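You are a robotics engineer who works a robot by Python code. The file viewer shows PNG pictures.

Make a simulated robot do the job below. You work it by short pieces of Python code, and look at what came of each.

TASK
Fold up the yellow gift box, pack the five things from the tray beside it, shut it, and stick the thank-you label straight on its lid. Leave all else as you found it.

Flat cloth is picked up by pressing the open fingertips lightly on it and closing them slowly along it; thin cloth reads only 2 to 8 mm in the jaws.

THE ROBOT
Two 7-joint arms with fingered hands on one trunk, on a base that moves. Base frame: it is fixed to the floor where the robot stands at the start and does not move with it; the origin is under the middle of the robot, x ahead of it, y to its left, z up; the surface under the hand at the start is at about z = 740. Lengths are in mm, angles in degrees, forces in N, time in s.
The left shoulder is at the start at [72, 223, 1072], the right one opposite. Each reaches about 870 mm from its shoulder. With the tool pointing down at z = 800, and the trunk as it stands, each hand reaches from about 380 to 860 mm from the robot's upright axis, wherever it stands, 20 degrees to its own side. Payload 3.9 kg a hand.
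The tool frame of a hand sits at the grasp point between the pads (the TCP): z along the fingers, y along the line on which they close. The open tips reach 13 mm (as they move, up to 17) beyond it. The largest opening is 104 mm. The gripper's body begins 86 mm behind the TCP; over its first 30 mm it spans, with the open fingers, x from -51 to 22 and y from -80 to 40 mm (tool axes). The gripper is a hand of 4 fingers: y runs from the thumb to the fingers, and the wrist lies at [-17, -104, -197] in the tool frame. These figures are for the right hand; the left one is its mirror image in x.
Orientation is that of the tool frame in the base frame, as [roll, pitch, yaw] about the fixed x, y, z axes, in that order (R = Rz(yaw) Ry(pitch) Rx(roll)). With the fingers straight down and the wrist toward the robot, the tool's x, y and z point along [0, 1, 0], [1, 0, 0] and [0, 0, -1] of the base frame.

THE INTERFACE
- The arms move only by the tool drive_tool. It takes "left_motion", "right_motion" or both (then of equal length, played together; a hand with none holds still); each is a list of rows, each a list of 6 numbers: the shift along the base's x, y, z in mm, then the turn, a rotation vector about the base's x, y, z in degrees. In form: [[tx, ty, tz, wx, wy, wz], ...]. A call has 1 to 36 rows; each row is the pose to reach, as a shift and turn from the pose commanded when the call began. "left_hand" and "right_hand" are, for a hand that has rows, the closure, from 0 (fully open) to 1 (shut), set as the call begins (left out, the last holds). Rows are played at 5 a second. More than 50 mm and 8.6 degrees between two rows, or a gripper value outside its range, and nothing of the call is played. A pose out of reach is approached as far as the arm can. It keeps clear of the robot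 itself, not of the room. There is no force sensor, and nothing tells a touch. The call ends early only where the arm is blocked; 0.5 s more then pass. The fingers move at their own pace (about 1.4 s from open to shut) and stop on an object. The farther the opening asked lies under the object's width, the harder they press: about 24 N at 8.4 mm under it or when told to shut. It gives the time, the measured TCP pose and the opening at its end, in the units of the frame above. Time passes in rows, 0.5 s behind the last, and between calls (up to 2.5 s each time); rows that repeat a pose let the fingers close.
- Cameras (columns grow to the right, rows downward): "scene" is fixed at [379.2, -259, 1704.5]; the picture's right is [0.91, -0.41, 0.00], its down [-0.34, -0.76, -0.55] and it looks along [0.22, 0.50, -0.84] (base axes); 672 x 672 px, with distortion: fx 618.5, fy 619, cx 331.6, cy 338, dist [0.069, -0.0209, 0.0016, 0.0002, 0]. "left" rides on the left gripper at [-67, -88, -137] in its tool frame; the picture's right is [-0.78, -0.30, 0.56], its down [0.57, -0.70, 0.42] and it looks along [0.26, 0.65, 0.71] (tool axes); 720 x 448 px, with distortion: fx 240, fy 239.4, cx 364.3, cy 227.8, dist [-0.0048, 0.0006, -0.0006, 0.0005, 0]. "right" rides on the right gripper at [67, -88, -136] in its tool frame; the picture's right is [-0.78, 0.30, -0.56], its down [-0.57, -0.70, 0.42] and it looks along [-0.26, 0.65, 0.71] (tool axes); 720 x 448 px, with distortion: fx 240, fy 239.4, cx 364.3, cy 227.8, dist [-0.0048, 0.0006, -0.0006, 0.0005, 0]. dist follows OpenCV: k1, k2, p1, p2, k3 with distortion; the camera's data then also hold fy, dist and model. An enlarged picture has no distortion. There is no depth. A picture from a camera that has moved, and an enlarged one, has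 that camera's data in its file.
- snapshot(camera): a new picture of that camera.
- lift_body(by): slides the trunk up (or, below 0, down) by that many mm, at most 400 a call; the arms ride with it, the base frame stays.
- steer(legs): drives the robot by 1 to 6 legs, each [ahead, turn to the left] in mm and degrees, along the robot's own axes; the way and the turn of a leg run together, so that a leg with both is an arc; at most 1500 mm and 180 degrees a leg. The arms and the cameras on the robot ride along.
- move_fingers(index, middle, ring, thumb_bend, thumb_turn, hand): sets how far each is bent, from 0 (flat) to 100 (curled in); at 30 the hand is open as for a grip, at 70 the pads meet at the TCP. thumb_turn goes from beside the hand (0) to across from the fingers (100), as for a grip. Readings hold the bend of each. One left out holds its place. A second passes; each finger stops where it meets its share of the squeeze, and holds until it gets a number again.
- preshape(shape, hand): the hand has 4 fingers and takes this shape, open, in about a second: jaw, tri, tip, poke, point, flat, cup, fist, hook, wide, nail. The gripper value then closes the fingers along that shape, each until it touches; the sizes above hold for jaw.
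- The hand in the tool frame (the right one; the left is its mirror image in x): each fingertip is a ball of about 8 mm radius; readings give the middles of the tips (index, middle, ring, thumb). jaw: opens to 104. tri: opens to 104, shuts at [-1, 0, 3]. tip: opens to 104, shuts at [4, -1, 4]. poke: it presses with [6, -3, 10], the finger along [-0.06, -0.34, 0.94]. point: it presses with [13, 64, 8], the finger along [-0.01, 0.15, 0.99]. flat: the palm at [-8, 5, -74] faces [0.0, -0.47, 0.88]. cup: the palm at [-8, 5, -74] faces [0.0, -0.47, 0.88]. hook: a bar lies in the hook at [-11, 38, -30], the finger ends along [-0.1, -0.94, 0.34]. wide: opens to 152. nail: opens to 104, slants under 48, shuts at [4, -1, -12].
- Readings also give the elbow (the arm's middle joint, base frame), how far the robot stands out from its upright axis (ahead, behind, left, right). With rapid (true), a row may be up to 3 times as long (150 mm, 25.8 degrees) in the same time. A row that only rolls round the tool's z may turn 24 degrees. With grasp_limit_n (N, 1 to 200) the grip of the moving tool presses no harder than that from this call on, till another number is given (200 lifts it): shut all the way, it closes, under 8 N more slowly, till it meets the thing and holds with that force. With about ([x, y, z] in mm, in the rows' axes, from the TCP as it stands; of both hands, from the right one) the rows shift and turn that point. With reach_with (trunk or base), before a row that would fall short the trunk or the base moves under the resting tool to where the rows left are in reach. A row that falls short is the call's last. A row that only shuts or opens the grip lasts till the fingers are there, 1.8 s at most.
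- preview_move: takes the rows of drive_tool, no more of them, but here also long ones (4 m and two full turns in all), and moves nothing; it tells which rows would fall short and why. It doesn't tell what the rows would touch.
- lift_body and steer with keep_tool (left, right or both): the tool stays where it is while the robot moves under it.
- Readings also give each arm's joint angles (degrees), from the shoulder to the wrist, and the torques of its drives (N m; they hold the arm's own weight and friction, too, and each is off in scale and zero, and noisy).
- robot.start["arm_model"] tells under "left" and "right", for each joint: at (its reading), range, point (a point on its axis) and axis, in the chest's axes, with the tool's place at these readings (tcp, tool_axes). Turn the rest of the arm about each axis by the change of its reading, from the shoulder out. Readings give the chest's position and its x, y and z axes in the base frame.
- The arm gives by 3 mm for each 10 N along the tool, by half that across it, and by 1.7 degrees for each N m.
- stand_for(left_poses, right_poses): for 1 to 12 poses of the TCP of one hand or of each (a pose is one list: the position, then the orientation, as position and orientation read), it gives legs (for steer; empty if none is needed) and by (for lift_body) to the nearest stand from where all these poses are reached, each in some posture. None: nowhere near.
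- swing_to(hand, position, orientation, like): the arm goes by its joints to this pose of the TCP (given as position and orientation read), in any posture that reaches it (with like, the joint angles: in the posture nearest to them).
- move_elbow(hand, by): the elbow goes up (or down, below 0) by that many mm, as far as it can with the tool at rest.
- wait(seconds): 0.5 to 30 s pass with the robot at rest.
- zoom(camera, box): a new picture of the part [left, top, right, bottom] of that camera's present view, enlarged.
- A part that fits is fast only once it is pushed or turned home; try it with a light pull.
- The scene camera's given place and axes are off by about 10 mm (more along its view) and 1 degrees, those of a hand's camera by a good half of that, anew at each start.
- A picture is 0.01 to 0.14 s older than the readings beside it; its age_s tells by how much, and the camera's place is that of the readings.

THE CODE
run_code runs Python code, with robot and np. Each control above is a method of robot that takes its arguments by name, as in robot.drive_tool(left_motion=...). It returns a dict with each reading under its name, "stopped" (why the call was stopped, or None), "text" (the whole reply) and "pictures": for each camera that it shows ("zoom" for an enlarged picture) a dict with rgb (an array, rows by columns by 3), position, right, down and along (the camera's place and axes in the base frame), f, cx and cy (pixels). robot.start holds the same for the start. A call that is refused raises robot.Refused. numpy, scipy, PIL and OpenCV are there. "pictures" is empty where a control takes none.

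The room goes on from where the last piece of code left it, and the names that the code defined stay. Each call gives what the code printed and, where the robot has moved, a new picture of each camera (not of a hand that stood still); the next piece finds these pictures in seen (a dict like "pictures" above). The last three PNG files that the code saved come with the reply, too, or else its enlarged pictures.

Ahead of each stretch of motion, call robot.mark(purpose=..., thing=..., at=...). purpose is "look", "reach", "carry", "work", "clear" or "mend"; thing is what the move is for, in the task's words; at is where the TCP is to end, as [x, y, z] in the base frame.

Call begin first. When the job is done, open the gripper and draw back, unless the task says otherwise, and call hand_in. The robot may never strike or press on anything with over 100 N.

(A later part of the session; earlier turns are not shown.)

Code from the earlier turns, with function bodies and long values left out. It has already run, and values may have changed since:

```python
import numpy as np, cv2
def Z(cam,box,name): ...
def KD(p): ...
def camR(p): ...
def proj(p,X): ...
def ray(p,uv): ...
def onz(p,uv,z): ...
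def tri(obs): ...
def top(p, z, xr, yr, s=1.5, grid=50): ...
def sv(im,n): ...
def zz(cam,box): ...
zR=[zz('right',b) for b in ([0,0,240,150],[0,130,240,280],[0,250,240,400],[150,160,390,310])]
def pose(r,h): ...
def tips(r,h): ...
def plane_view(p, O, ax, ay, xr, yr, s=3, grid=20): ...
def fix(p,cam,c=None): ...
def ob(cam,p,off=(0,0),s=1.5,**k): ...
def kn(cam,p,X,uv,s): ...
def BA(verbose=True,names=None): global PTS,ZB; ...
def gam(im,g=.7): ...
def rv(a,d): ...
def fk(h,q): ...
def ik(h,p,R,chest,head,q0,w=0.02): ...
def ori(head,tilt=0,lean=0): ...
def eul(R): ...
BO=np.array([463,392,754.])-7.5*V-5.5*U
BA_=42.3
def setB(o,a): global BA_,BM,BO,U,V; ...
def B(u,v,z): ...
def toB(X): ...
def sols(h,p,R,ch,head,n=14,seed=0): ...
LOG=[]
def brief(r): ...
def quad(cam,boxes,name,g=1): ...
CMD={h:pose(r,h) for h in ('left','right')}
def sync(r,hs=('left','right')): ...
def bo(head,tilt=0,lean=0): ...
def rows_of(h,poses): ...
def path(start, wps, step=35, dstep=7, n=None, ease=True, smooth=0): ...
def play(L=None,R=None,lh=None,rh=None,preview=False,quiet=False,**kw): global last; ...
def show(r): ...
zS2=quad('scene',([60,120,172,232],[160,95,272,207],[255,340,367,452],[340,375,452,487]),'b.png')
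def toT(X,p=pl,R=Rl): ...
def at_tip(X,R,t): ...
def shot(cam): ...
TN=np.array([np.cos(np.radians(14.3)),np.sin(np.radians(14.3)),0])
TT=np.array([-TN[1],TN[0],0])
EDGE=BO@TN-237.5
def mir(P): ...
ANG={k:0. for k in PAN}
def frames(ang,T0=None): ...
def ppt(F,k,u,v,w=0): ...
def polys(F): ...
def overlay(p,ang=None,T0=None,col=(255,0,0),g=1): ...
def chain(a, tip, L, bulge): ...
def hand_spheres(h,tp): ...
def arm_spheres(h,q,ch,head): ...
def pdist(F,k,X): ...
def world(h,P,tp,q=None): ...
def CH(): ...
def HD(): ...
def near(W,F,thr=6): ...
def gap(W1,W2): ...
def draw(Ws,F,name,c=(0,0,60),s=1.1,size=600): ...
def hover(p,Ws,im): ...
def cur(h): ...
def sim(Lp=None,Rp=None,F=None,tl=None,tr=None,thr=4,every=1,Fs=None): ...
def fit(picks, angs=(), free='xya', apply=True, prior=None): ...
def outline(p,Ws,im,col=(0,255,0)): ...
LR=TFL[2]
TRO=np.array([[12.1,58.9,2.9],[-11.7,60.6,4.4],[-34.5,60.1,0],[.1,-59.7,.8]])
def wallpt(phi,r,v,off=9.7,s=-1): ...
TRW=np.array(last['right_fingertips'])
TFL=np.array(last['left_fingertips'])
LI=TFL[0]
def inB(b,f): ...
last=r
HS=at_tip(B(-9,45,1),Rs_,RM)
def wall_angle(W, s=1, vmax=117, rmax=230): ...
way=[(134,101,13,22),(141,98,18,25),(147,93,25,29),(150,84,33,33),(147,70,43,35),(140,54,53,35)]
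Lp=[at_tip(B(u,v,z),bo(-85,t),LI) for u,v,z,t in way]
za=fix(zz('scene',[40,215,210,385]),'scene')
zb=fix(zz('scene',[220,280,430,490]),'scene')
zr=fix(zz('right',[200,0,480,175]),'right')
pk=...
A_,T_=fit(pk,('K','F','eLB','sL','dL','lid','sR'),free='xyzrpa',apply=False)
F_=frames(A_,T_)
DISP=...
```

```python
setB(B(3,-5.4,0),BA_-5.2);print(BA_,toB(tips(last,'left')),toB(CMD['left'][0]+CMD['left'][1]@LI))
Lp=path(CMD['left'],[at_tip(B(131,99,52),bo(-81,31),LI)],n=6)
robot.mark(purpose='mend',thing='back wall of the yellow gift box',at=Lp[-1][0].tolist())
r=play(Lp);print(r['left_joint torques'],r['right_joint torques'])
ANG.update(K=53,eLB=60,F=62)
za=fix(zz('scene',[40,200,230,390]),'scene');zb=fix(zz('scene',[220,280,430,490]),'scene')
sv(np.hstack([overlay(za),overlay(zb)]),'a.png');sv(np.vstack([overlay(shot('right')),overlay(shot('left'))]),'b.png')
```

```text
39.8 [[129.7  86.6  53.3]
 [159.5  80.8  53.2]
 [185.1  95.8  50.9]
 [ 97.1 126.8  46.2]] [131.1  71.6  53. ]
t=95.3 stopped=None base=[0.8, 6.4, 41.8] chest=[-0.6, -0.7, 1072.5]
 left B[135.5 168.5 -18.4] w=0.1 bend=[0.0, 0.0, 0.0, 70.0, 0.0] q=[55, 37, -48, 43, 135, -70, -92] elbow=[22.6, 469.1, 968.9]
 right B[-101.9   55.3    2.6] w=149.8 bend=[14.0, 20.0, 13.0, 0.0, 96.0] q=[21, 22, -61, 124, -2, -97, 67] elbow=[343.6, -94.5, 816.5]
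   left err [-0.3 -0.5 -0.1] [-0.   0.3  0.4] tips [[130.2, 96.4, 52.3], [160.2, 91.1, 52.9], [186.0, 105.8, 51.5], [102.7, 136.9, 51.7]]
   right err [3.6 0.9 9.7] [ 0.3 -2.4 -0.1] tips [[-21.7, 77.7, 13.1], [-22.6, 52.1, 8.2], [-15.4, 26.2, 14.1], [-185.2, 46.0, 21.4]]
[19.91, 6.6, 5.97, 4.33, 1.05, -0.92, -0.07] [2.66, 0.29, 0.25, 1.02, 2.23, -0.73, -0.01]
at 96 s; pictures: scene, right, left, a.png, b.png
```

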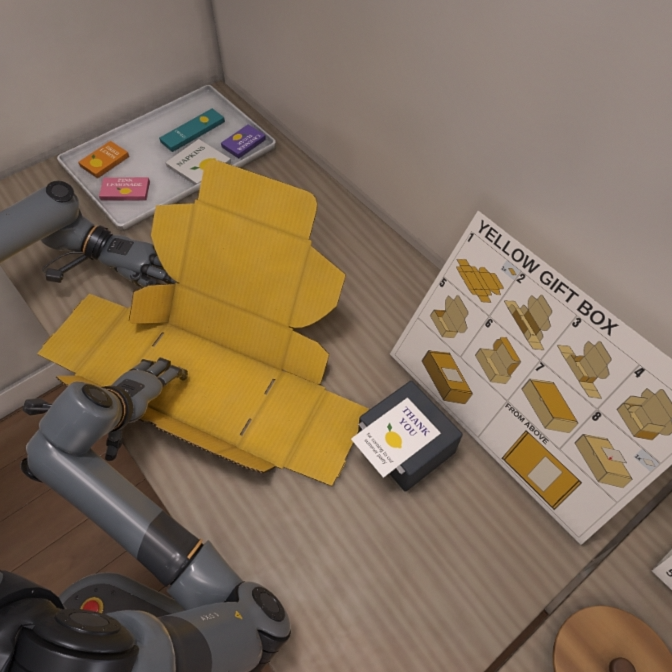

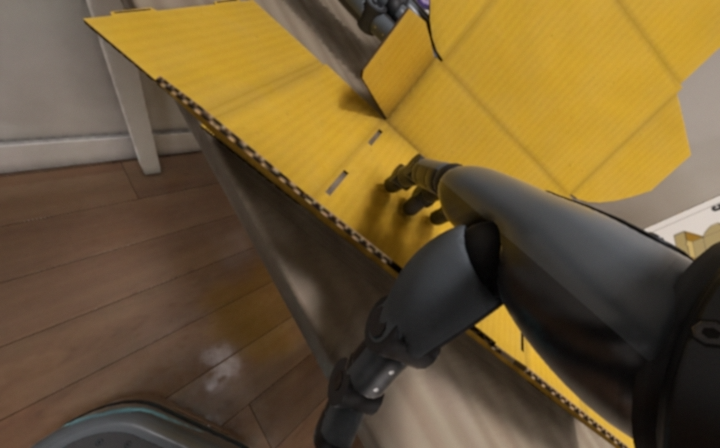

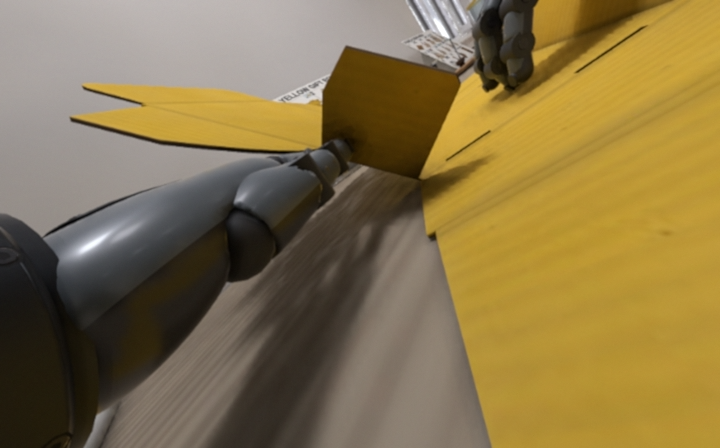

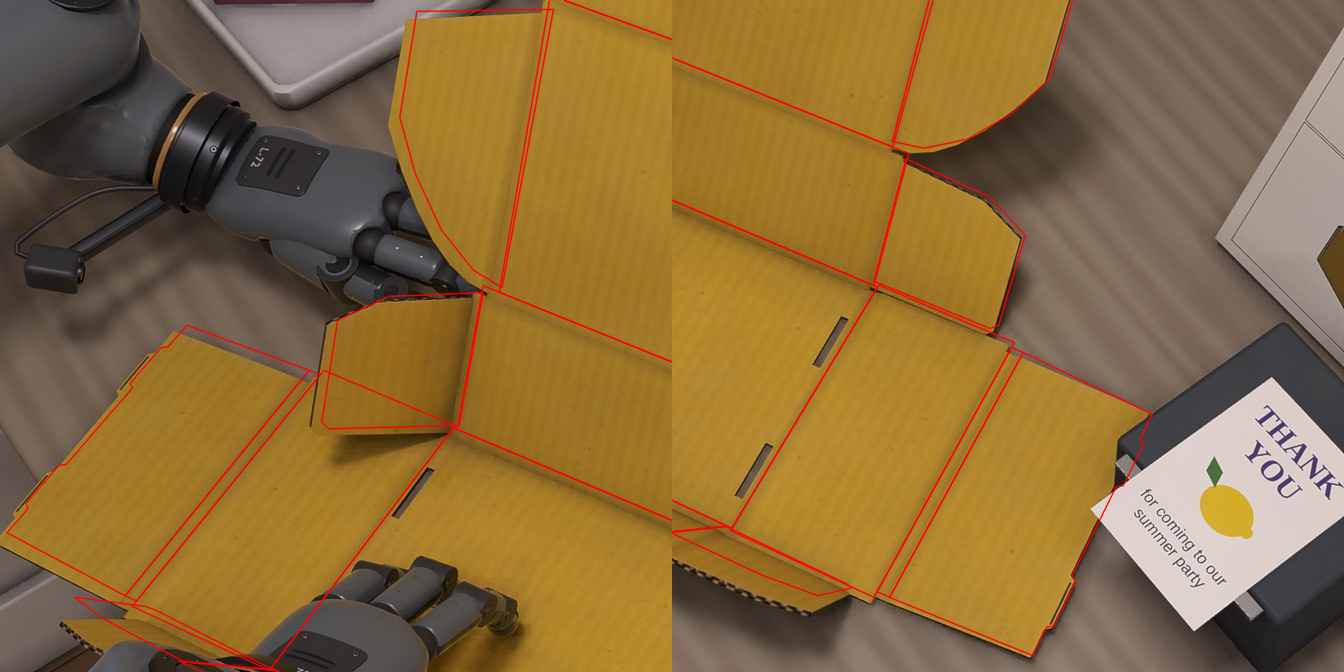

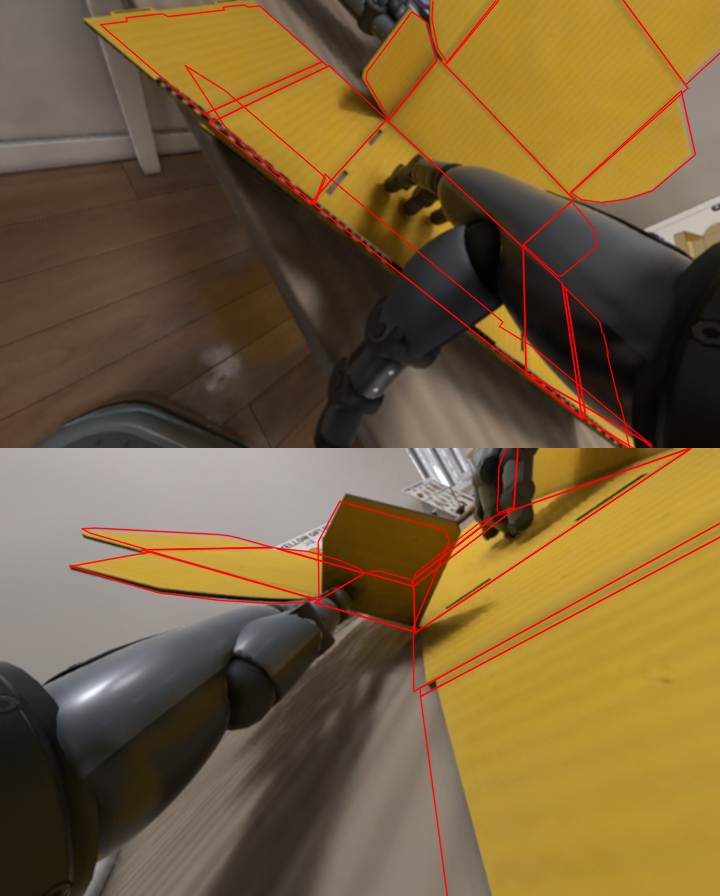

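```python
robot.mark(purpose='work',thing='back wall of the yellow gift box',at=B(95,170,0).tolist())
r=robot.move_fingers(index=24,ring=23,hand='right');last=r;LOG.append(r);show(r)
setB(B(-2,0.5,0),BA_+0.5)
ph=[58,66,74,82,88,91]
Lp=[at_tip(wallpt(p,68,98,11,1),bo(-83,31),LI) for p in ph]
print([wall_angle(world('left',P,TFL))[0] for P in Lp])
r=play(Lp);print(r['left_joint torques'])
ANG.update(K=90,eLB=60,F=58)
za=fix(zz('scene',[30,160,260,390]),'scene');zb=fix(zz('scene',[200,260,430,490]),'scene')
sv(np.hstack([overlay(za),overlay(zb)]),'a.png');sv(np.vstack([overlay(shot('right')),overlay(shot('left'))]),'b.png')
```

```text
t=96.9 stopped=None base=[0.8, 6.5, 41.8] chest=[-0.8, -0.3, 1072.5]
 left B[136.8 169.9 -19.5] w=96.0 bend=[0.0, 0.0, 0.0, 33.0, 1.0] q=[56, 37, -48, 43, 135, -70, -93] elbow=[19.9, 468.0, 967.2]
 right B[-102.2   55.2    3. ] w=144.1 bend=[18.0, 21.0, 17.0, 0.0, 96.0] q=[21, 22, -61, 124, -2, -97, 67] elbow=[343.6, -94.5, 816.5]
   left err [ 1.   0.9 -1.2] [0.2 0.1 0.1] tips [[131.2, 98.4, 51.1], [160.9, 92.0, 51.5], [186.8, 106.7, 50.3], [98.0, 140.3, 48.7]]
   right err [ 3.3  0.9 10.1] [ 0.2 -2.6 -0.1] tips [[-30.2, 77.2, 5.5], [-26.0, 52.0, 7.9], [-21.7, 27.5, 5.2], [-185.6, 46.1, 21.5]]
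[np.float64(61.6), np.float64(69.0), np.float64(76.3), np.float64(83.6), np.float64(89.1), np.float64(91.9)]
t=98.7 stopped=None base=[0.8, 6.5, 41.8] chest=[-0.8, -1.4, 1070.3]
 left B[ 97.3 167.9   0.8] w=0.0 bend=[1.0, 0.0, 0.0, 33.0, 1.0] q=[49, 49, -50, 65, 138, -63, -87] elbow=[-43.0, 484.3, 971.1]
 right B[-101.2   55.6    2.5] w=143.7 bend=[20.0, 21.0, 18.0, 0.0, 96.0] q=[21, 22, -61, 124, -2, -97, 67] elbow=[344.8, -93.4, 818.9]
   left err [1.3 0.1 2.9] [-0.1  0.3  0.2] tips [[89.6, 97.7, 66.9], [119.0, 89.7, 72.2], [145.4, 103.5, 70.8], [59.7, 139.0, 69.2]]
   right err [1.8 0.9 9.6] [ 0.2 -2.7 -0. ] tips [[-29.2, 77.1, 5.1], [-25.5, 51.5, 8.7], [-21.3, 26.6, 4.6], [-184.7, 47.0, 20.9]]
[16.04, 6.38, 7.29, 2.72, 0.66, -0.83, -0.2]
at 99 s; pictures: scene, right, left, a.png, b.png
```

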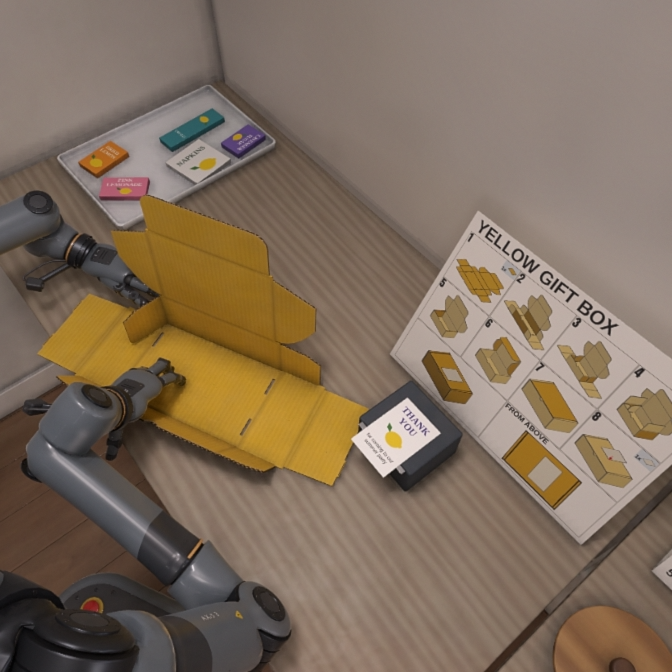

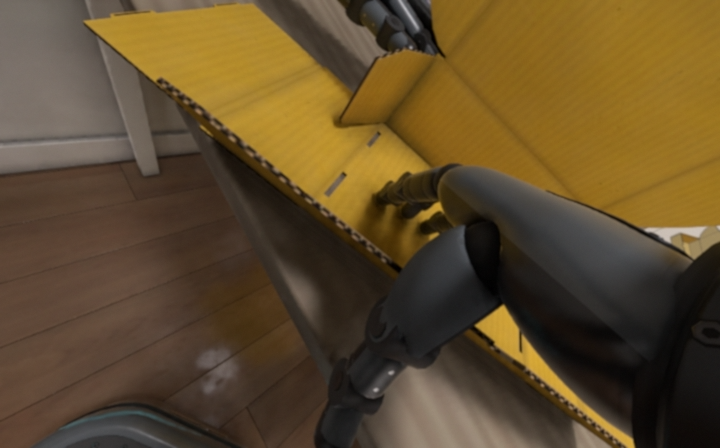

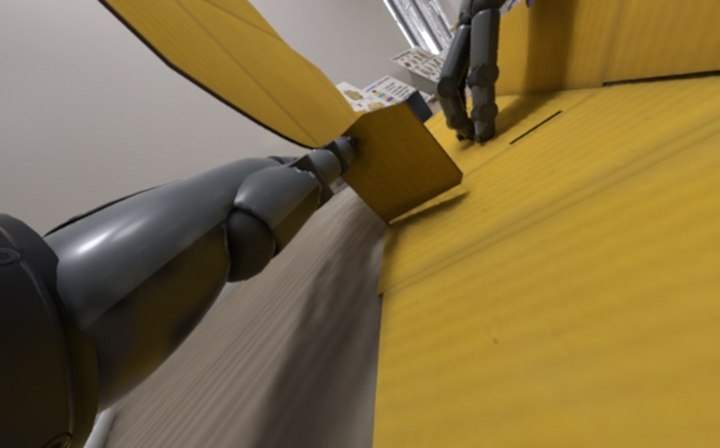

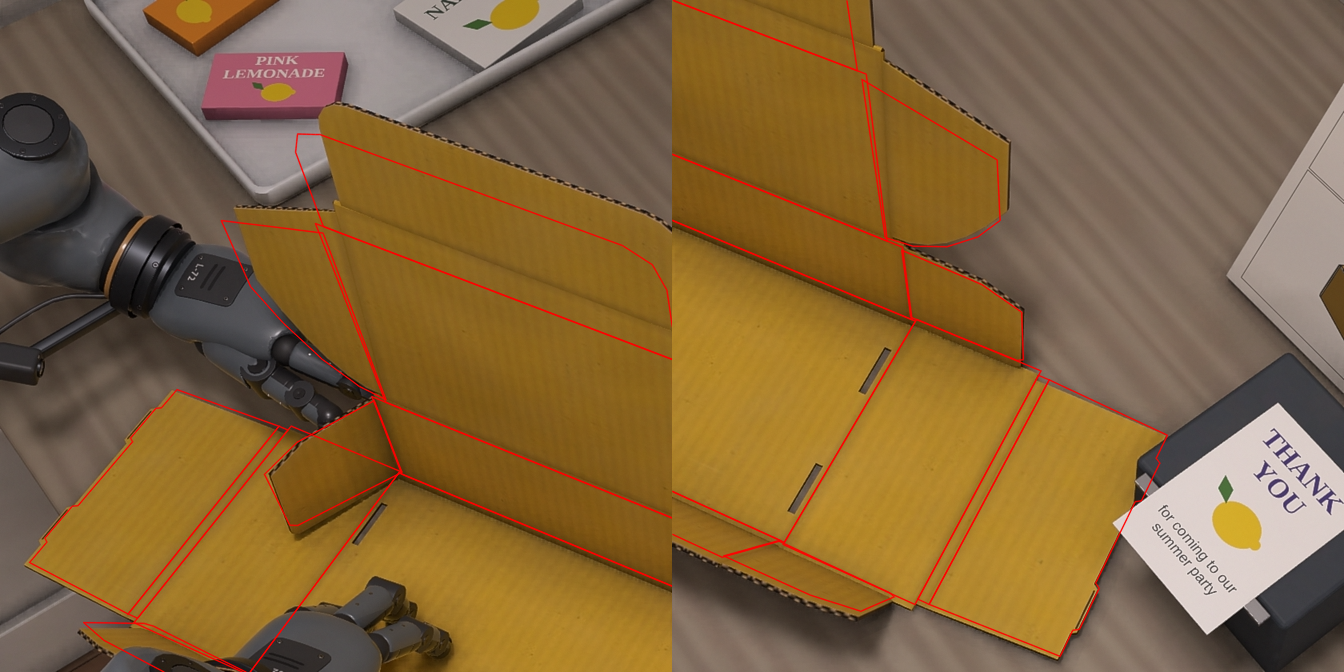

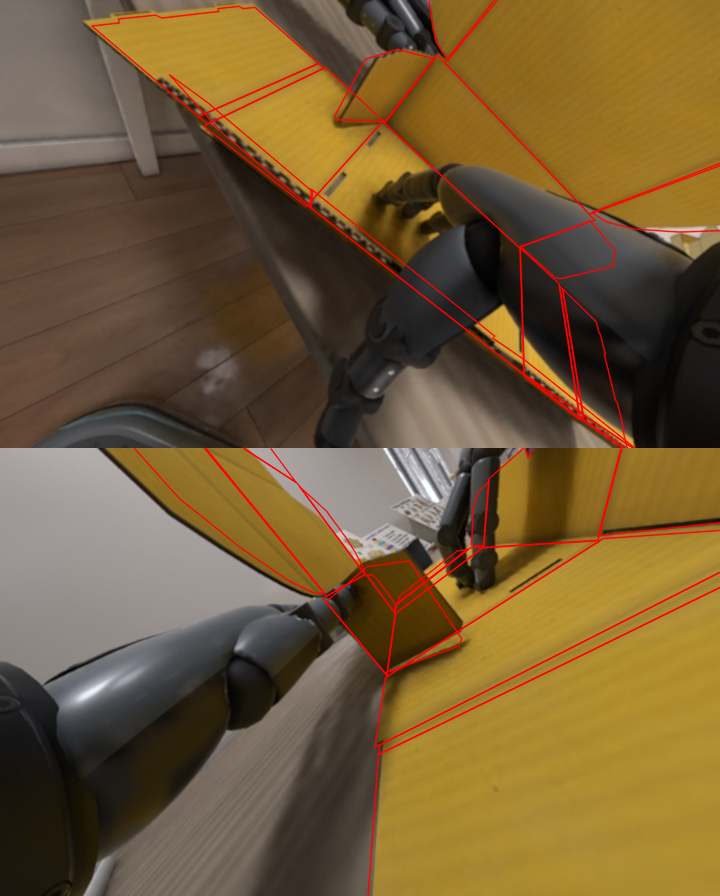

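```python
Rq=bo(-85,25)
Lp=path(CMD['left'],[at_tip(wallpt(72,68,100,11,1),bo(-83,31),LI),at_tip(wallpt(50,66,112,11,1),bo(-84,30),LI),at_tip(B(122,195,42),bo(-85,28),LI),at_tip(B(75,215,48),Rq,LI),at_tip(B(30,205,50),Rq,LI)],step=20,smooth=.8)
robot.mark(purpose='reach',thing='left back ear of the yellow gift box',at=Lp[-1][0].tolist())
W=sim(Lp,None,F=frames({**ANG,'K':44,'eLB':43}),tl=TFL,every=2,thr=3)
r=play(Lp)
ANG.update(K=44,eLB=43)
za=fix(zz('scene',[30,130,290,390]),'scene');zb=fix(zz('scene',[200,220,460,480]),'scene')
sv(np.hstack([overlay(za),overlay(zb)]),'a.png');sv(np.vstack([overlay(shot('right')),overlay(shot('left'))]),'b.png')
```

```text
0 gap (114.4, 'thT', 'midP')  L {'lid/ringM': 2.3, 'lid/ringT': -7.7, 'eLB/idxP': -8.9, 'eLB/midP': -6.5, 'eLB/midM': -3.4, 'eLB/thM': -10.5, 'eLB/thT': -9.5, 'dL/ringP': -0.8, 'dL/ringM': -5.8, 'dL/ringT': -7.1}
2 gap (136.9, 'thT', 'idxM')  L {'K/idxT': -1.9, 'K/midM': 0.3, 'K/midT': 0.3, 'lid/midT': 0.8, 'eLB/idxP': -3.0, 'eLB/idxM': -9.1, 'eLB/idxT': -4.7, 'eLB/midM': 2.9, 'eLB/midT': 2.9, 'eLB/thT': -6.7, 'dL/midP': 1.4, 'dL/midM': -3.5, 'dL/midT': -1.9}
4 gap (156.9, 'thT', 'idxT')  L {}
6 gap (158.4, 'upper', 'cam')  left IKerr 4 L {}
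8 gap (169.2, 'upper', 'cam')  L {}
10 gap (162.1, 'idxT', 'idxM')  L {}
12 gap (140.1, 'idxT', 'idxM')  L {}
13 gap (135.4, 'idxT', 'idxM')  L {}
q {'left': array([ 25.2,  33.5,   1.4,  75.3,  94.3, -94.6, -78.3]), 'right': array([ 20.4,  21.6, -60.3, 123.3,   0.1, -96.9,  66.6])}
t=100.9 stopped=None base=[0.8, 6.4, 41.8] chest=[-1.2, -0.4, 1073.6]
 left B[130.8 229.4 -22.9] w=0.0 bend=[0.0, 0.0, 0.0, 33.0, 1.0] q=[56, 25, -3, 25, 90, -91, -98] elbow=[52.2, 449.0, 961.8]
 right B[-101.2   55.6    2.5] w=143.7 bend=[20.0, 21.0, 18.0, 0.0, 96.0] q=[21, 22, -61, 124, -2, -96, 67] elbow=[343.0, -96.4, 821.0]
   left err [ 91.7 -52.1 -10.2] [-3.8 -0.6  0.7] tips [[120.5, 156.1, 43.3], [150.1, 147.7, 45.3], [176.8, 160.9, 44.6], [92.1, 198.6, 44.1]]
   right err [1.8 0.9 9.6] [ 0.1 -2.8 -0. ] tips [[-29.2, 77.1, 5.2], [-25.5, 51.5, 8.9], [-21.3, 26.6, 4.8], [-184.8, 47.1, 20.7]]
at 101 s; pictures: scene, left, a.png, b.png
```

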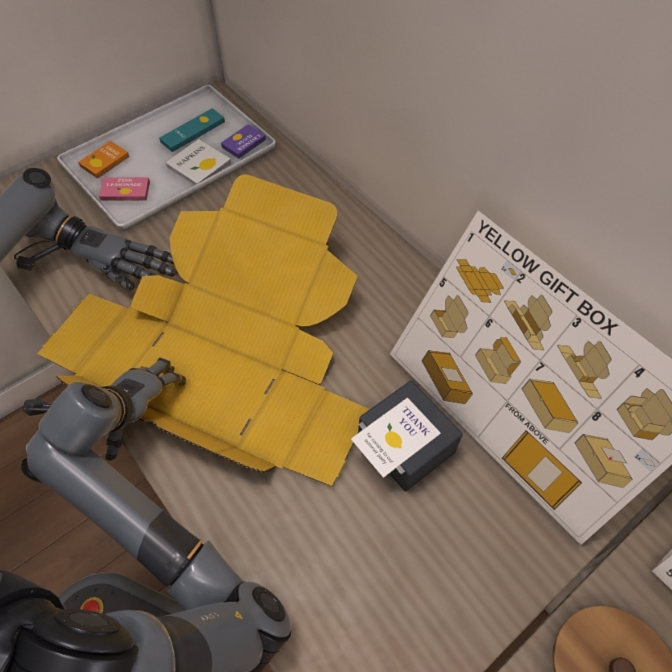

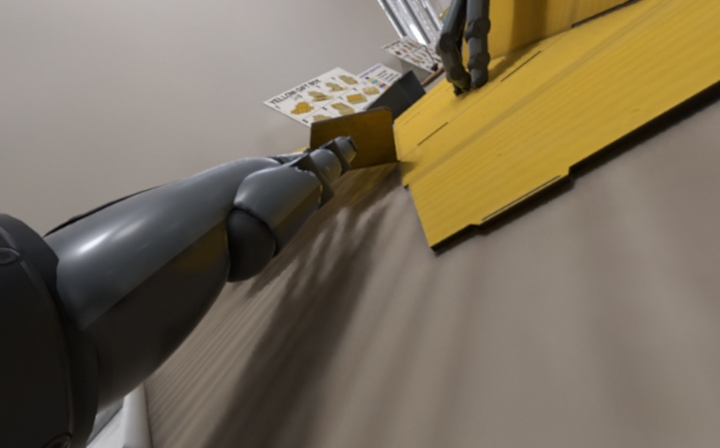

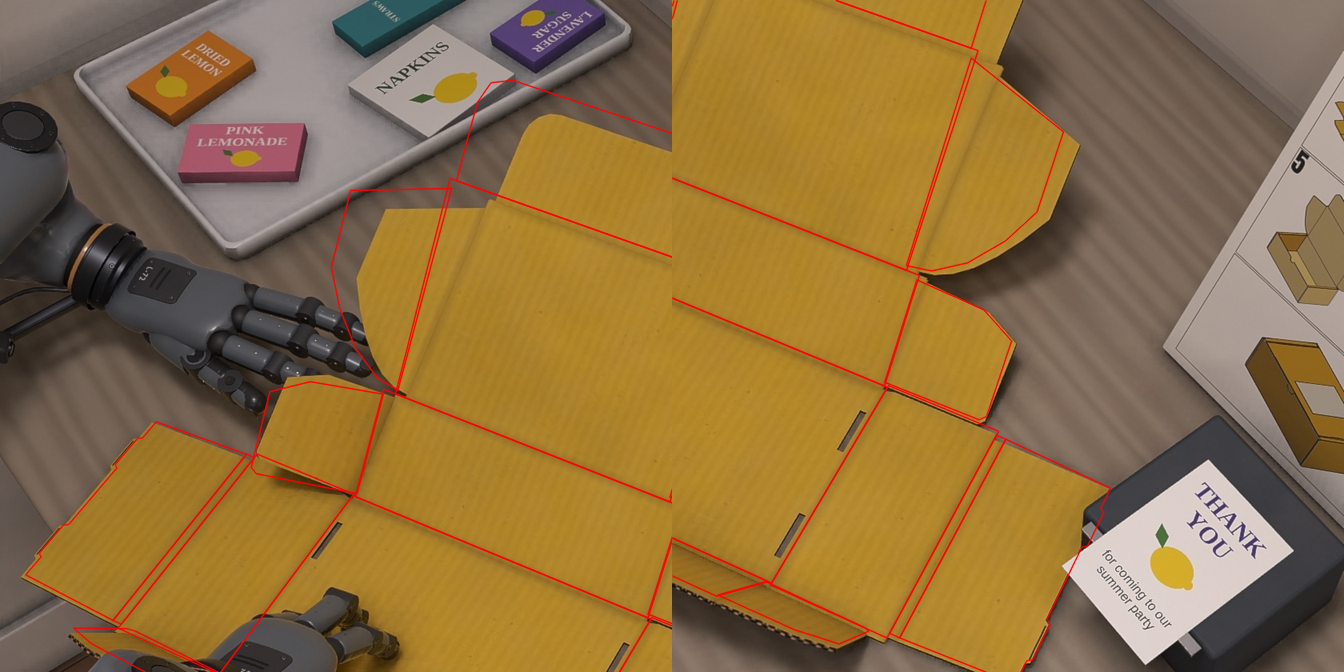

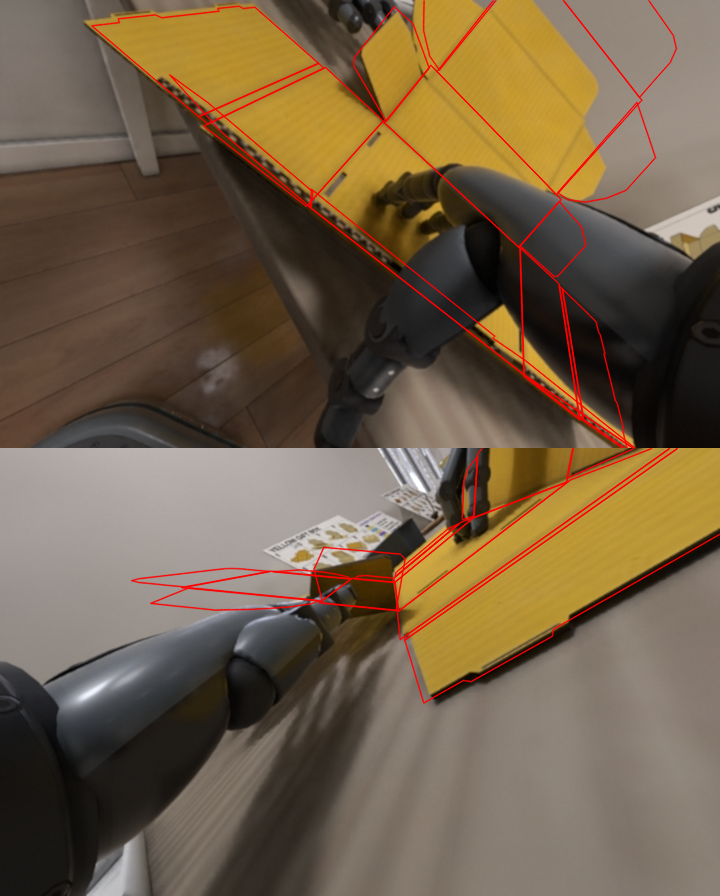

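```python
print(last['text'][:330])
sync(last,['left'])
ANG.update(K=32,F=55)
zl=shot('left');zr=shot('right')
pk=[(za,'iL',73.2,287.5,153,423),(za,'iL',-73.2,287.5,22,576),(za,'eLB',141.5,192.2,287,378),(za,'eLB',86.5,192.2,257,452),(za,'dL',228.3,181.2,356,278),(za,'dL',283.3,181.2,386,209),(za,'lid',314,110,490,200),(za,'base',58.4,116.3,336,522),(za,'eLF',-141.5,192.2,70,638),
(zb,'eRB',141.5,-192.2,1016-672,344),(zb,'dR',228.3,-181.2,1050-672,220),(zb,'dR',283.3,-181.2,1080-672,146),(zb,'lid',314,-110,1003-672,68),(zb,'base',58.4,-116.3,866-672,413),(zb,'base',-58.4,-116.3,781-672,557),(zb,'iR',73.2,-287.5,1110-672,489),
(zr,'iL',-73.2,287.5,84,20),(zr,'eLF',-141.5,192.2,163,78),(zl,'iL',73.2,287.5,431,247)]
A_,T_=fit(pk,('K','F','eLB','lid','dL'))
print(near(cur('left'),frames(ANG),10),near(cur('right'),frames(ANG),5),BA_,EDGE-BO@TN)
```

```text
time_s: 100.9
left_position: [356.6, 581.2, 720.3]
left_orientation: [151.2, -0.2, 46.0]
left_width: 0.0
left_shape: flat
left_bend: [0.0, 0.0, 0.0, 33.0, 1.0]
left_fingertips: [[-17.3, 94.9, -23.4], [11.3, 105.7, -19.7], [39.2, 96.2, -24.0], [-41.3, 55.8, -46.0]]
left_joint angles: [55.9, 25.1, -3.4, 25.1, 90.2, -91.1, -97.9]
l
shift [-3.1 -0.2  0.   0.   0.   0. ] {'K': np.float64(28.5), 'F': np.float64(56.5), 'eLB': np.float64(44.8), 'lid': np.float64(-1.8), 'dL': np.float64(2.9)} res mm [1.2 1.5 0.3 0.3 0.5 0.6 1.3 1.4 2.5 0.5 1.1 1.4 0.7 0.4 0.6 2.  3.9 1.5 1.1]
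{'eLB/idxT': 6.1, 'dL/midT': 4.3, 'dL/ringM': 7.4, 'dL/ringT': 1.9} {'base/idxT': -2.5, 'base/midT': 1.2, 'base/ringT': -2.9, 'table/idxT': -0.5, 'table/midT': 3.2, 'table/ringT': -0.9} 40.3353912633335 -159.7288445787883
at 101 s; pictures: none, as the robot has not moved
```

```python
ANG.update(K=27,lid=-1,dL=1)
def wpt(k,u,v,w,ang=None): return ppt(frames(ang or ANG),k,u,v,w)
Rq=bo(-80,24)
Lp=path(CMD['left'],[at_tip(B(122,182,42),bo(-74,26),LI),at_tip(B(100,203,48),bo(-70,24),LI),at_tip(B(60,200,56),bo(-74,24),LI),at_tip(B(108,190,55),Rq,LR)],step=18,smooth=.7)
Lq=path(Lp[-1],[at_tip(B(108,130,55),Rq,LR),at_tip(B(108,95,52),Rq,LR),at_tip(B(108,72,42),Rq,LR)],step=15,smooth=.8)
W=sim(Lp,None,tl=TFL,thr=4)
play(Lp+Lq,preview=True)
def push_angle(W,k,ang,lo=0,hi=179):
    # largest angle of panel k that still touches the hand, scanning down from hi
    for a in np.arange(hi,lo,-1.5):
        F=frames({**ang,k:a});d=pdist(F,k,W[0])[0]-W[1]
        if d.min()<0: return a,W[2][d.argmin()]
    return None
for P in Lq:
    W=world('left',P,TFL);print(push_angle(W,'eLB',ANG),gap(W,cur('right')),{k:v for k,v in near(W,frames(ANG),5).items() if not k.startswith('eLB')})
```

```text
0 gap (163.4, 'upper', 'cam')  L {'dL/ringT': -0.8}
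1 gap (168.4, 'thT', 'idxM')  L {}
2 gap (171.0, 'thT', 'idxM')  L {}
3 gap (172.3, 'thT', 'idxM')  L {}
4 gap (170.0, 'idxT', 'idxM')  L {}
5 gap (159.4, 'idxT', 'idxM')  L {}
6 gap (147.6, 'idxT', 'idxM')  L {}
7 gap (135.7, 'idxT', 'idxM')  L {}
8 gap (129.4, 'idxT', 'idxM')  L {'eLB/midT': -3.1}
q {'left': array([ 23.7,  31.3,   1. ,  80.5,  90.3, -89.2, -72.3]), 'right': array([ 20. ,  21.9, -60.5, 123.2,  -0.1, -96.3,  66.6])}
every row is in reach
left fingertips at the last pose, as now bent (base frame): [[403.0, 405.0, 784.0], [430.0, 419.0, 783.0], [440.0, 447.0, 784.0], [353.0, 414.0, 788.0]]
(np.float64(50.0), 'midT') (120.0, 'idxT', 'idxM') {}
(np.float64(57.5), 'midT') (111.8, 'idxT', 'idxM') {}
(np.float64(71.0), 'midT') (102.3, 'idxT', 'idxM') {}
(np.float64(86.0), 'midT') (93.9, 'idxT', 'idxM') {}
(np.float64(102.5), 'midT') (86.6, 'idxT', 'idxM') {}
(np.float64(119.0), 'midT') (78.2, 'idxT', 'midM') {}
(np.float64(132.5), 'midT') (68.5, 'thT', 'idxM') {}
(np.float64(143.0), 'midT') (58.6, 'thT', 'idxM') {}
(np.float64(153.5), 'ringT') (51.1, 'thT', 'idxM') {}
(np.float64(158.0), 'ringT') (47.8, 'thT', 'idxM') {}
at 101 s; pictures: scene
```

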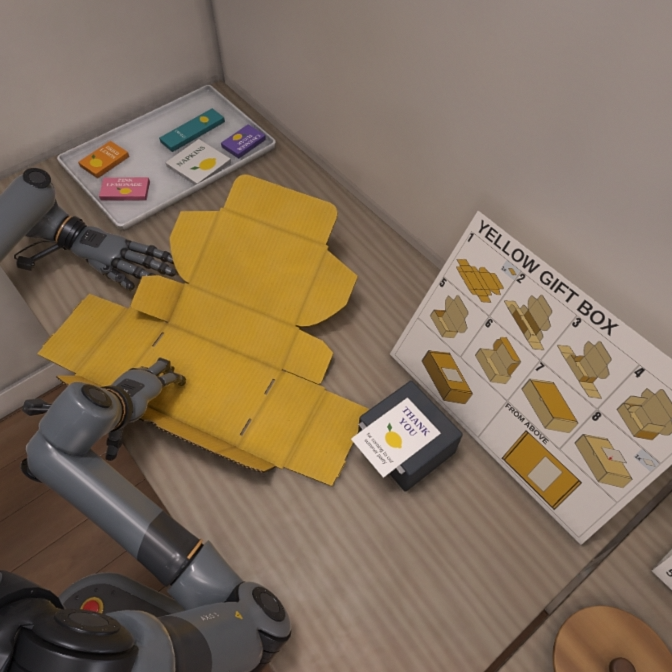

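```python
Lp=path(CMD['left'],[at_tip(B(122,182,42),bo(-74,26),LI),at_tip(B(100,206,44),bo(-70,24),LI),at_tip(B(62,204,45),bo(-74,24),LI),at_tip(B(108,188,44),Rq,LR),at_tip(B(108,135,52),Rq,LR),at_tip(B(108,97,48),Rq,LR),at_tip(B(108,72,36),Rq,LR)],step=18,smooth=.7)
robot.mark(purpose='work',thing='left back ear of the yellow gift box',at=Lp[-1][0].tolist())
r=play(Lp)
ANG.update(K=20,eLB=150)
za=fix(zz('scene',[30,130,290,390]),'scene');zb=fix(zz('scene',[200,220,460,480]),'scene')
sv(np.hstack([overlay(za),overlay(zb)]),'a.png');sv(np.vstack([overlay(shot('right')),overlay(shot('left'))]),'b.png')
```

```text
t=105.3 stopped=None base=[0.8, 6.4, 41.8] chest=[-1.4, -2.2, 1071.9]
 left B[ 58.6 144.8 -24.9] w=0.0 bend=[0.0, 0.0, 0.0, 33.0, 1.0] q=[23, 24, -10, 87, 84, -78, -65] elbow=[-54.0, 388.4, 839.0]
 right B[-98.1  55.9   2.5] w=143.7 bend=[20.0, 21.0, 18.0, 0.0, 96.0] q=[21, 22, -61, 124, -2, -97, 67] elbow=[344.5, -95.6, 816.9]
   left err [ 3.   2.5 -0.9] [-0.  -0.   0.1] tips [[56.7, 66.1, 31.5], [85.2, 59.6, 36.1], [111.0, 73.3, 36.8], [23.6, 105.8, 39.8]]
   right err [1.7 1.  9.6] [ 0.1 -2.8 -0. ] tips [[-26.1, 77.3, 5.2], [-22.4, 51.8, 8.9], [-18.2, 26.9, 4.8], [-181.7, 47.5, 20.7]]
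at 105 s; pictures: scene, left, a.png, b.png
```

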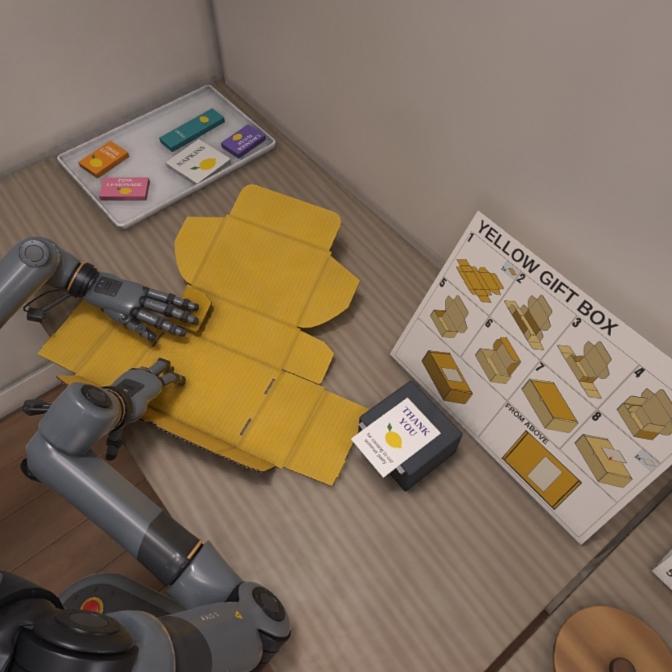

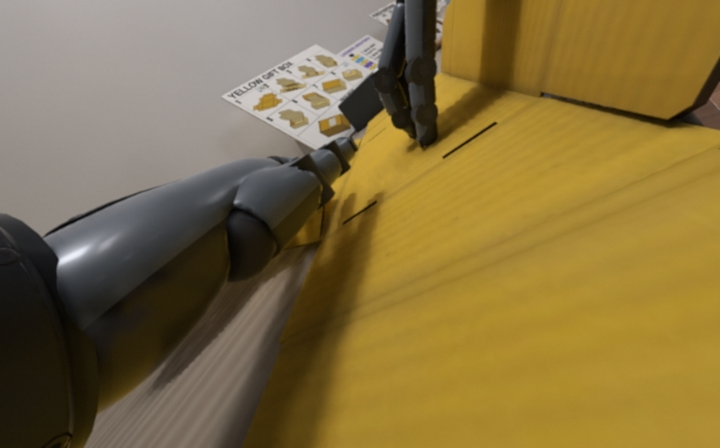

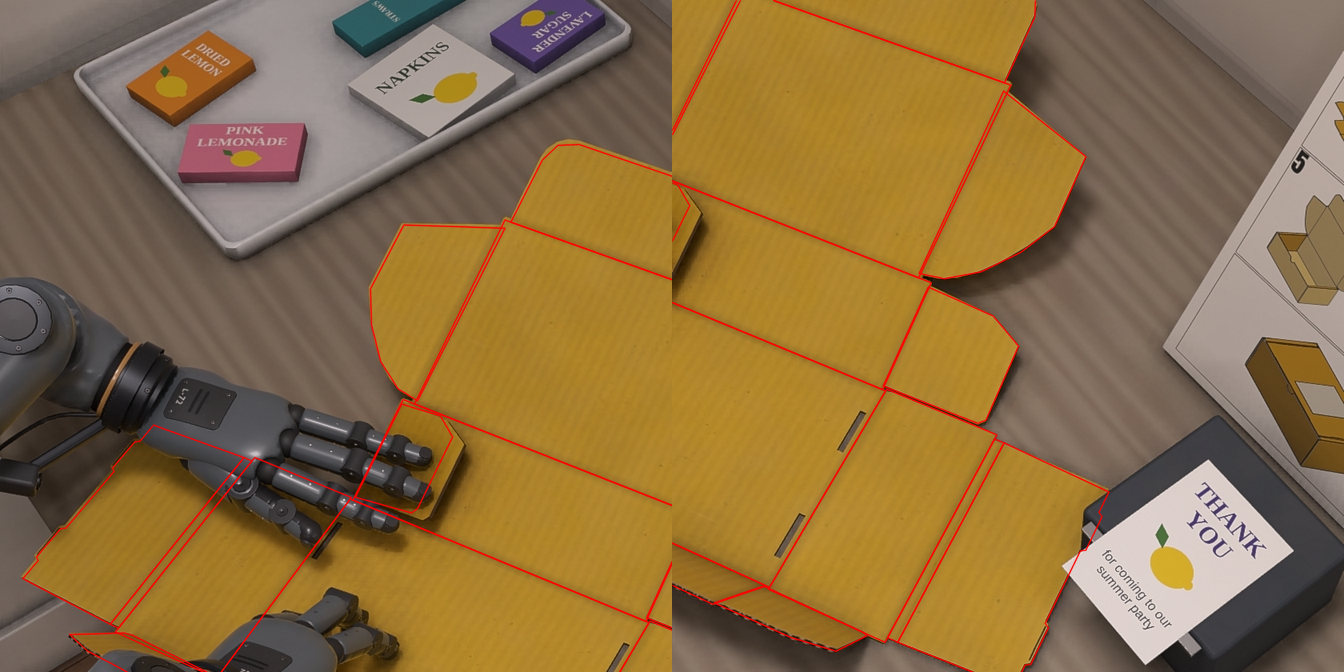

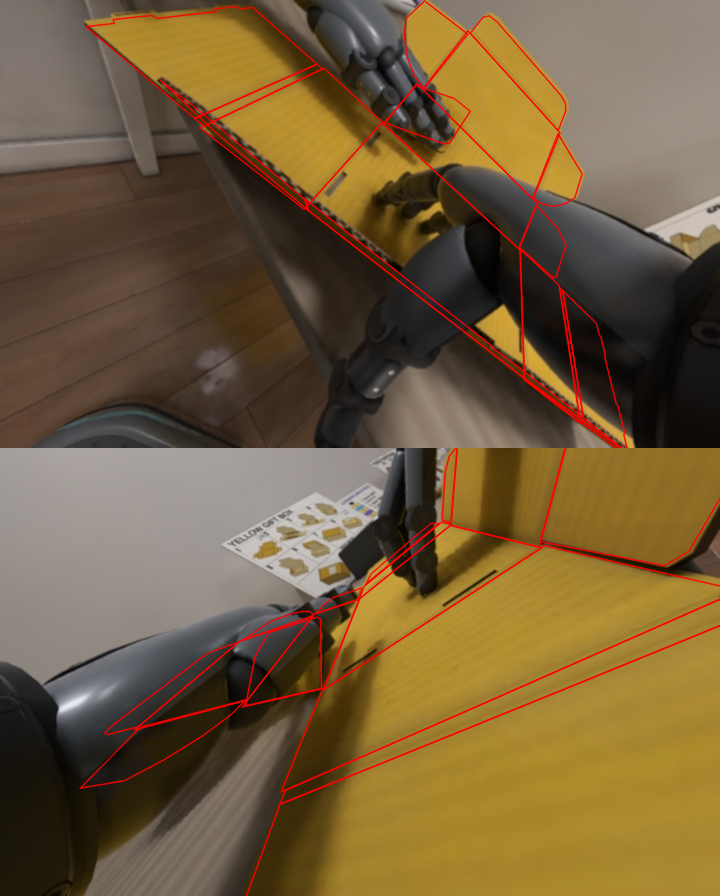

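```python
for rr in LOG:
    if abs(rr['time_s']-7.9)<.05: pb=fix(rr['pictures']['right'],'right')
print('bin',onz(pb,[(90,108),(152,100),(55,100)],0), onz(pb,[(90,108),(152,100),(55,100)],0)@np.c_[TN,TT])
ANG.update(K=25,eLB=82)
B3=(TN*355+TT*195+[0,0,BO[2]],14.3)
def arc(x,y,h,d,t):
    m=np.radians(h+t/2);c=d*(np.sinc(np.radians(t)/2/np.pi));return x+c*np.cos(m),y+c*np.sin(m),h+t
x_,y_,h_=arc(0,0,42,-125,-16);print(x_,y_,h_)
ch2=np.array([x_,y_,1072.])
TFR=TFL*[-1,1,1];TLW=TRW*[-1,1,1];TLO=TRO*[-1,1,1];RR_=TFR[2];RIF=TFR[0]
def test():
  for nm,h,P,tp in [('hold','left',(B(40,63,-11),bo(-90,0,-2.4)),TLW),('seat','left',(B(10,118,-11),bo(-90)),TLW),('seat-14','left',at_tip(B(21,35,5),bo(-90,-14),TLW[1]),TLW),
   ('front0','right',at_tip(wallpt(50,62,-70),bo(72,18),RR_),TFR),('front1','right',at_tip(wallpt(168,62,-70),bo(72,5),RR_),TFR),('earF','right',at_tip(B(-105,-170,45),bo(70,15),RR_),TFR),
   ('earB0','right',at_tip(B(125,-175,10),bo(80,20),RIF),TFR),('earB1','right',at_tip(B(108,-72,36),bo(80,24),RR_),TFR),('lid','right',at_tip(B(90,-70,140),bo(85,25),RIF),TFR),
   ('wing','right',at_tip(B(-66,-190,-16),bo(78,33),RR_),TFR),('roll','right',(B(-10,-118,45),bo(90,0)),TRO),('roll2','right',(B(-10,-150,150),bo(90,0)),TRO),
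   ('Lwing','left',at_tip(B(-66,190,-16),bo(-62,33),LR),TFL),('Lroll','left',(B(-10,118,45),bo(-90,0)),TLO),('Lroll2','left',(B(-10,200,150),bo(-90,0)),TLO)]:
    q,e=ik(h,*P,ch2,h_,np.array([30,35,-25,85,70,-75,-45.]));print(nm,q,round(e,1),'elbow z',round(fk(h,q)[2][3][2]+1072))
inB(B3,test)
```

```text
Traceback (most recent call last):
  File "code71", line 3, in <module>
    if abs(rr['time_s']-7.9)<.05: pb=fix(rr['pictures']['right'],'right')
                                         ~~~~~~~~~~~~~~^^^^^^^^^
KeyError: 'right'
at 105 s; pictures: none, as the robot has not moved
```

```python
ps=shot('scene'); pl=shot('left'); pr=shot('right')
from PIL import Image
Image.fromarray(ps['rgb']).resize((1008,1008)).save('s.png')
Image.fromarray(pl['rgb']).resize((1080,672)).save('l.png')
Image.fromarray(pr['rgb']).resize((1080,672)).save('r.png')
```

```text
at 105 s; pictures: s.png, l.png, r.png
```

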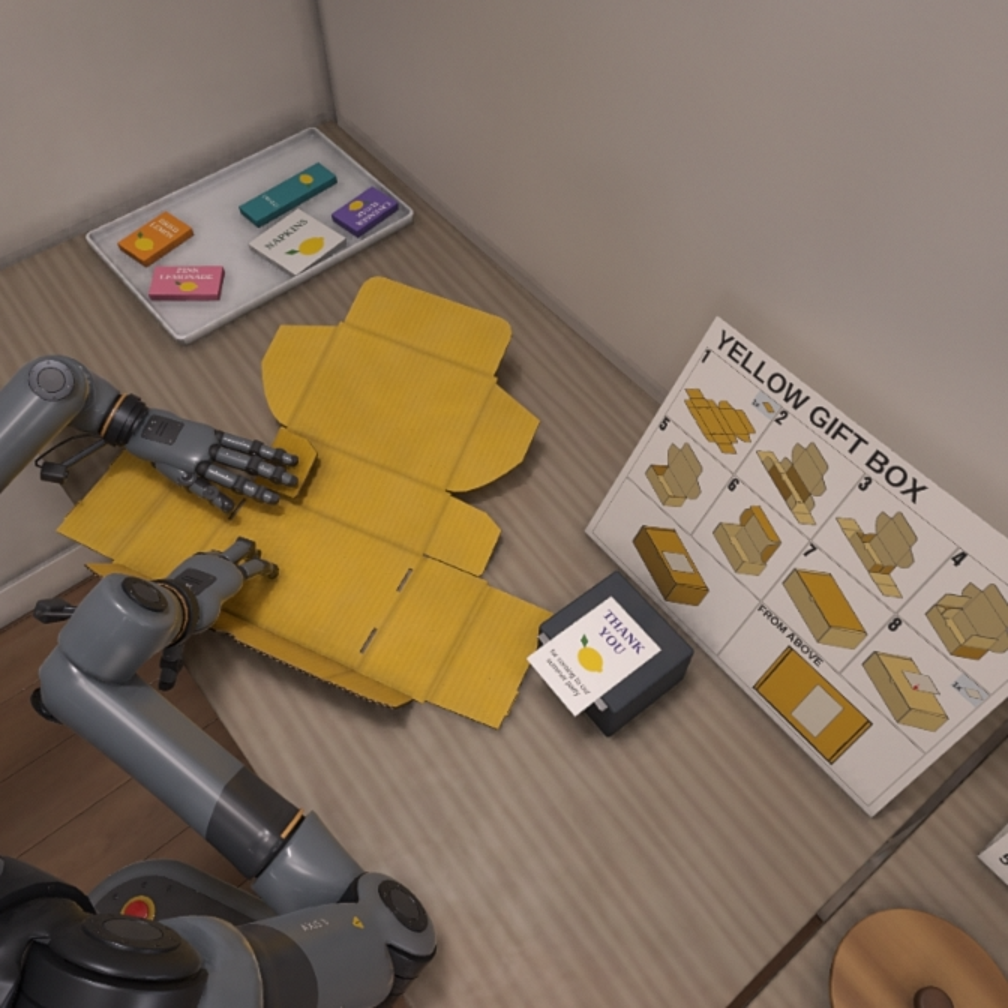

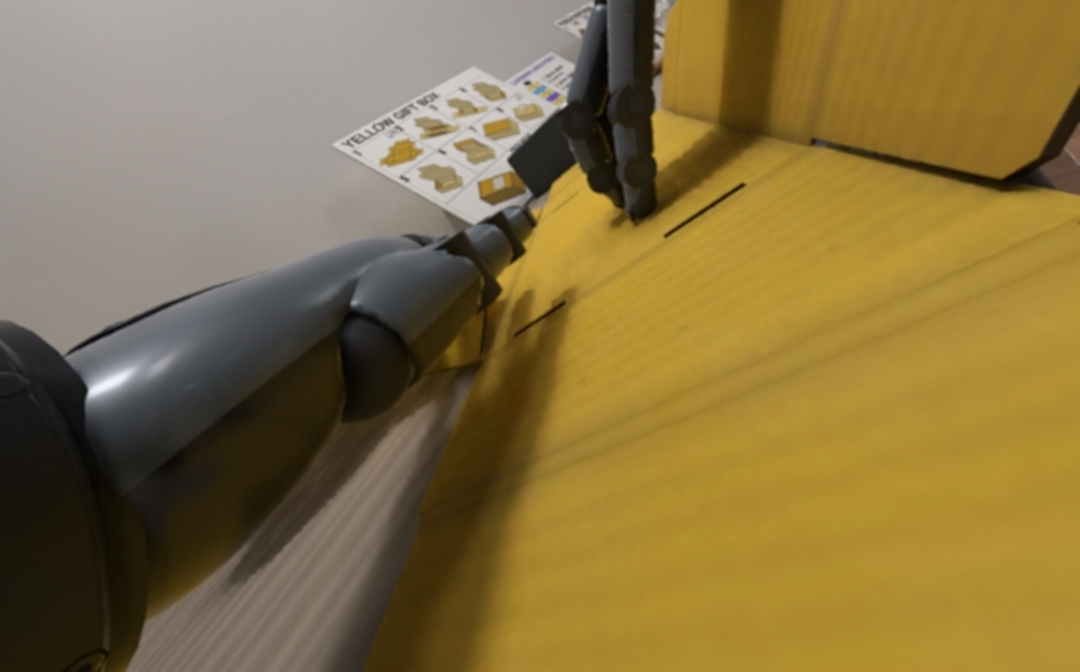

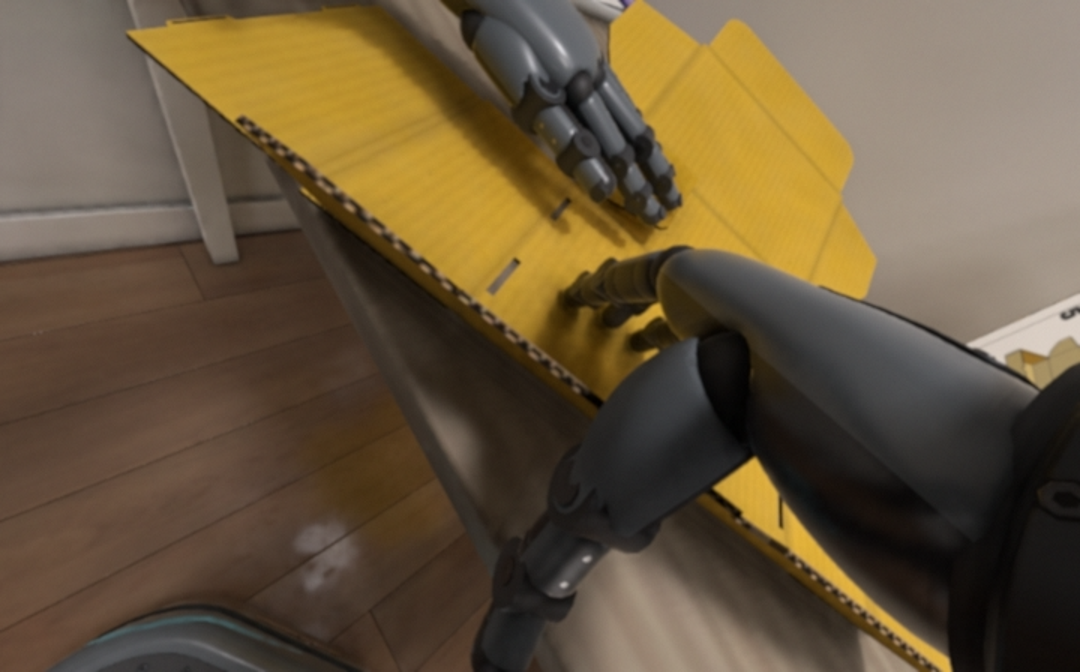

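```python
for i,r in enumerate(LOG): print(i,round(r['time_s'],1),list(r.get('pictures',{}).keys()),end='; ')
print()
pics=[(k,v) for k,v in globals().items() if isinstance(v,dict) and 'rgb' in v]
for k,v in pics: print(k,v['rgb'].shape[:2],np.round(v['position']).tolist(),np.round(v['along'],2).tolist(),round(v['f']))
print({k:type(v) for k,v in robot.start['pictures'].items()})
```

```text
0 2.8 []; 1 7.9 []; 2 11.1 []; 3 12.3 []; 4 14.4 []; 5 16.3 []; 6 19.1 []; 7 33.4 []; 8 36.8 []; 9 44.0 []; 10 53.1 []; 11 56.2 []; 12 61.5 []; 13 62.4 []; 14 64.1 []; 15 66.4 []; 16 68.9 []; 17 69.8 []; 18 73.8 []; 19 77.3 []; 20 79.9 []; 21 83.0 []; 22 85.3 []; 23 91.8 []; 24 93.5 []; 25 95.3 []; 26 96.9 []; 27 98.7 []; 28 100.9 []; 29 105.3 []; 
zh (672, 672) [379.0, -259.0, 1704.0] [0.22, 0.5, -0.84] 2097
z (450, 720) [144.0, 212.0, 860.0] [0.27, 0.76, -0.59] 564
zr (448, 720) [195.0, 286.0, 886.0] [0.6, 0.28, -0.75] 240
sc (672, 672) [394.0, -254.0, 1682.0] [0.22, 0.5, -0.84] 1231
zhf (672, 672) [394.0, -254.0, 1682.0] [0.22, 0.5, -0.84] 2097
pl (448, 720) [208.0, 501.0, 802.0] [0.85, -0.35, -0.39] 240
zc (672, 672) [392.0, -255.0, 1687.0] [0.23, 0.5, -0.84] 2995
pz (672, 672) [392.0, -255.0, 1687.0] [0.23, 0.5, -0.84] 1212
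pl_ (448, 720) [34.0, 614.0, 941.0] [0.79, -0.06, -0.61] 240
z1 (450, 720) [34.0, 614.0, 941.0] [0.79, -0.06, -0.61] 466
z2 (450, 720) [144.0, 211.0, 860.0] [0.27, 0.76, -0.59] 717
z3 (672, 672) [392.0, -255.0, 1687.0] [0.23, 0.5, -0.84] 3224
za (672, 672) [392.0, -255.0, 1687.0] [0.23, 0.5, -0.84] 1608
zb (672, 672) [392.0, -255.0, 1687.0] [0.23, 0.5, -0.84] 1604
zr2 (450, 720) [392.0, 254.0, 887.0] [-0.29, 0.65, -0.71] 632
zl (448, 720) [210.0, 633.0, 792.0] [0.85, -0.44, -0.31] 240
ps (672, 672) [392.0, -255.0, 1687.0] [0.23, 0.5, -0.84] 618
pr (448, 720) [195.0, 286.0, 886.0] [0.6, 0.28, -0.75] 240
{'scene': <class 'dict'>, 'right': <class 'dict'>, 'left': <class 'dict'>}
at 105 s; pictures: none, as the robot has not moved
```

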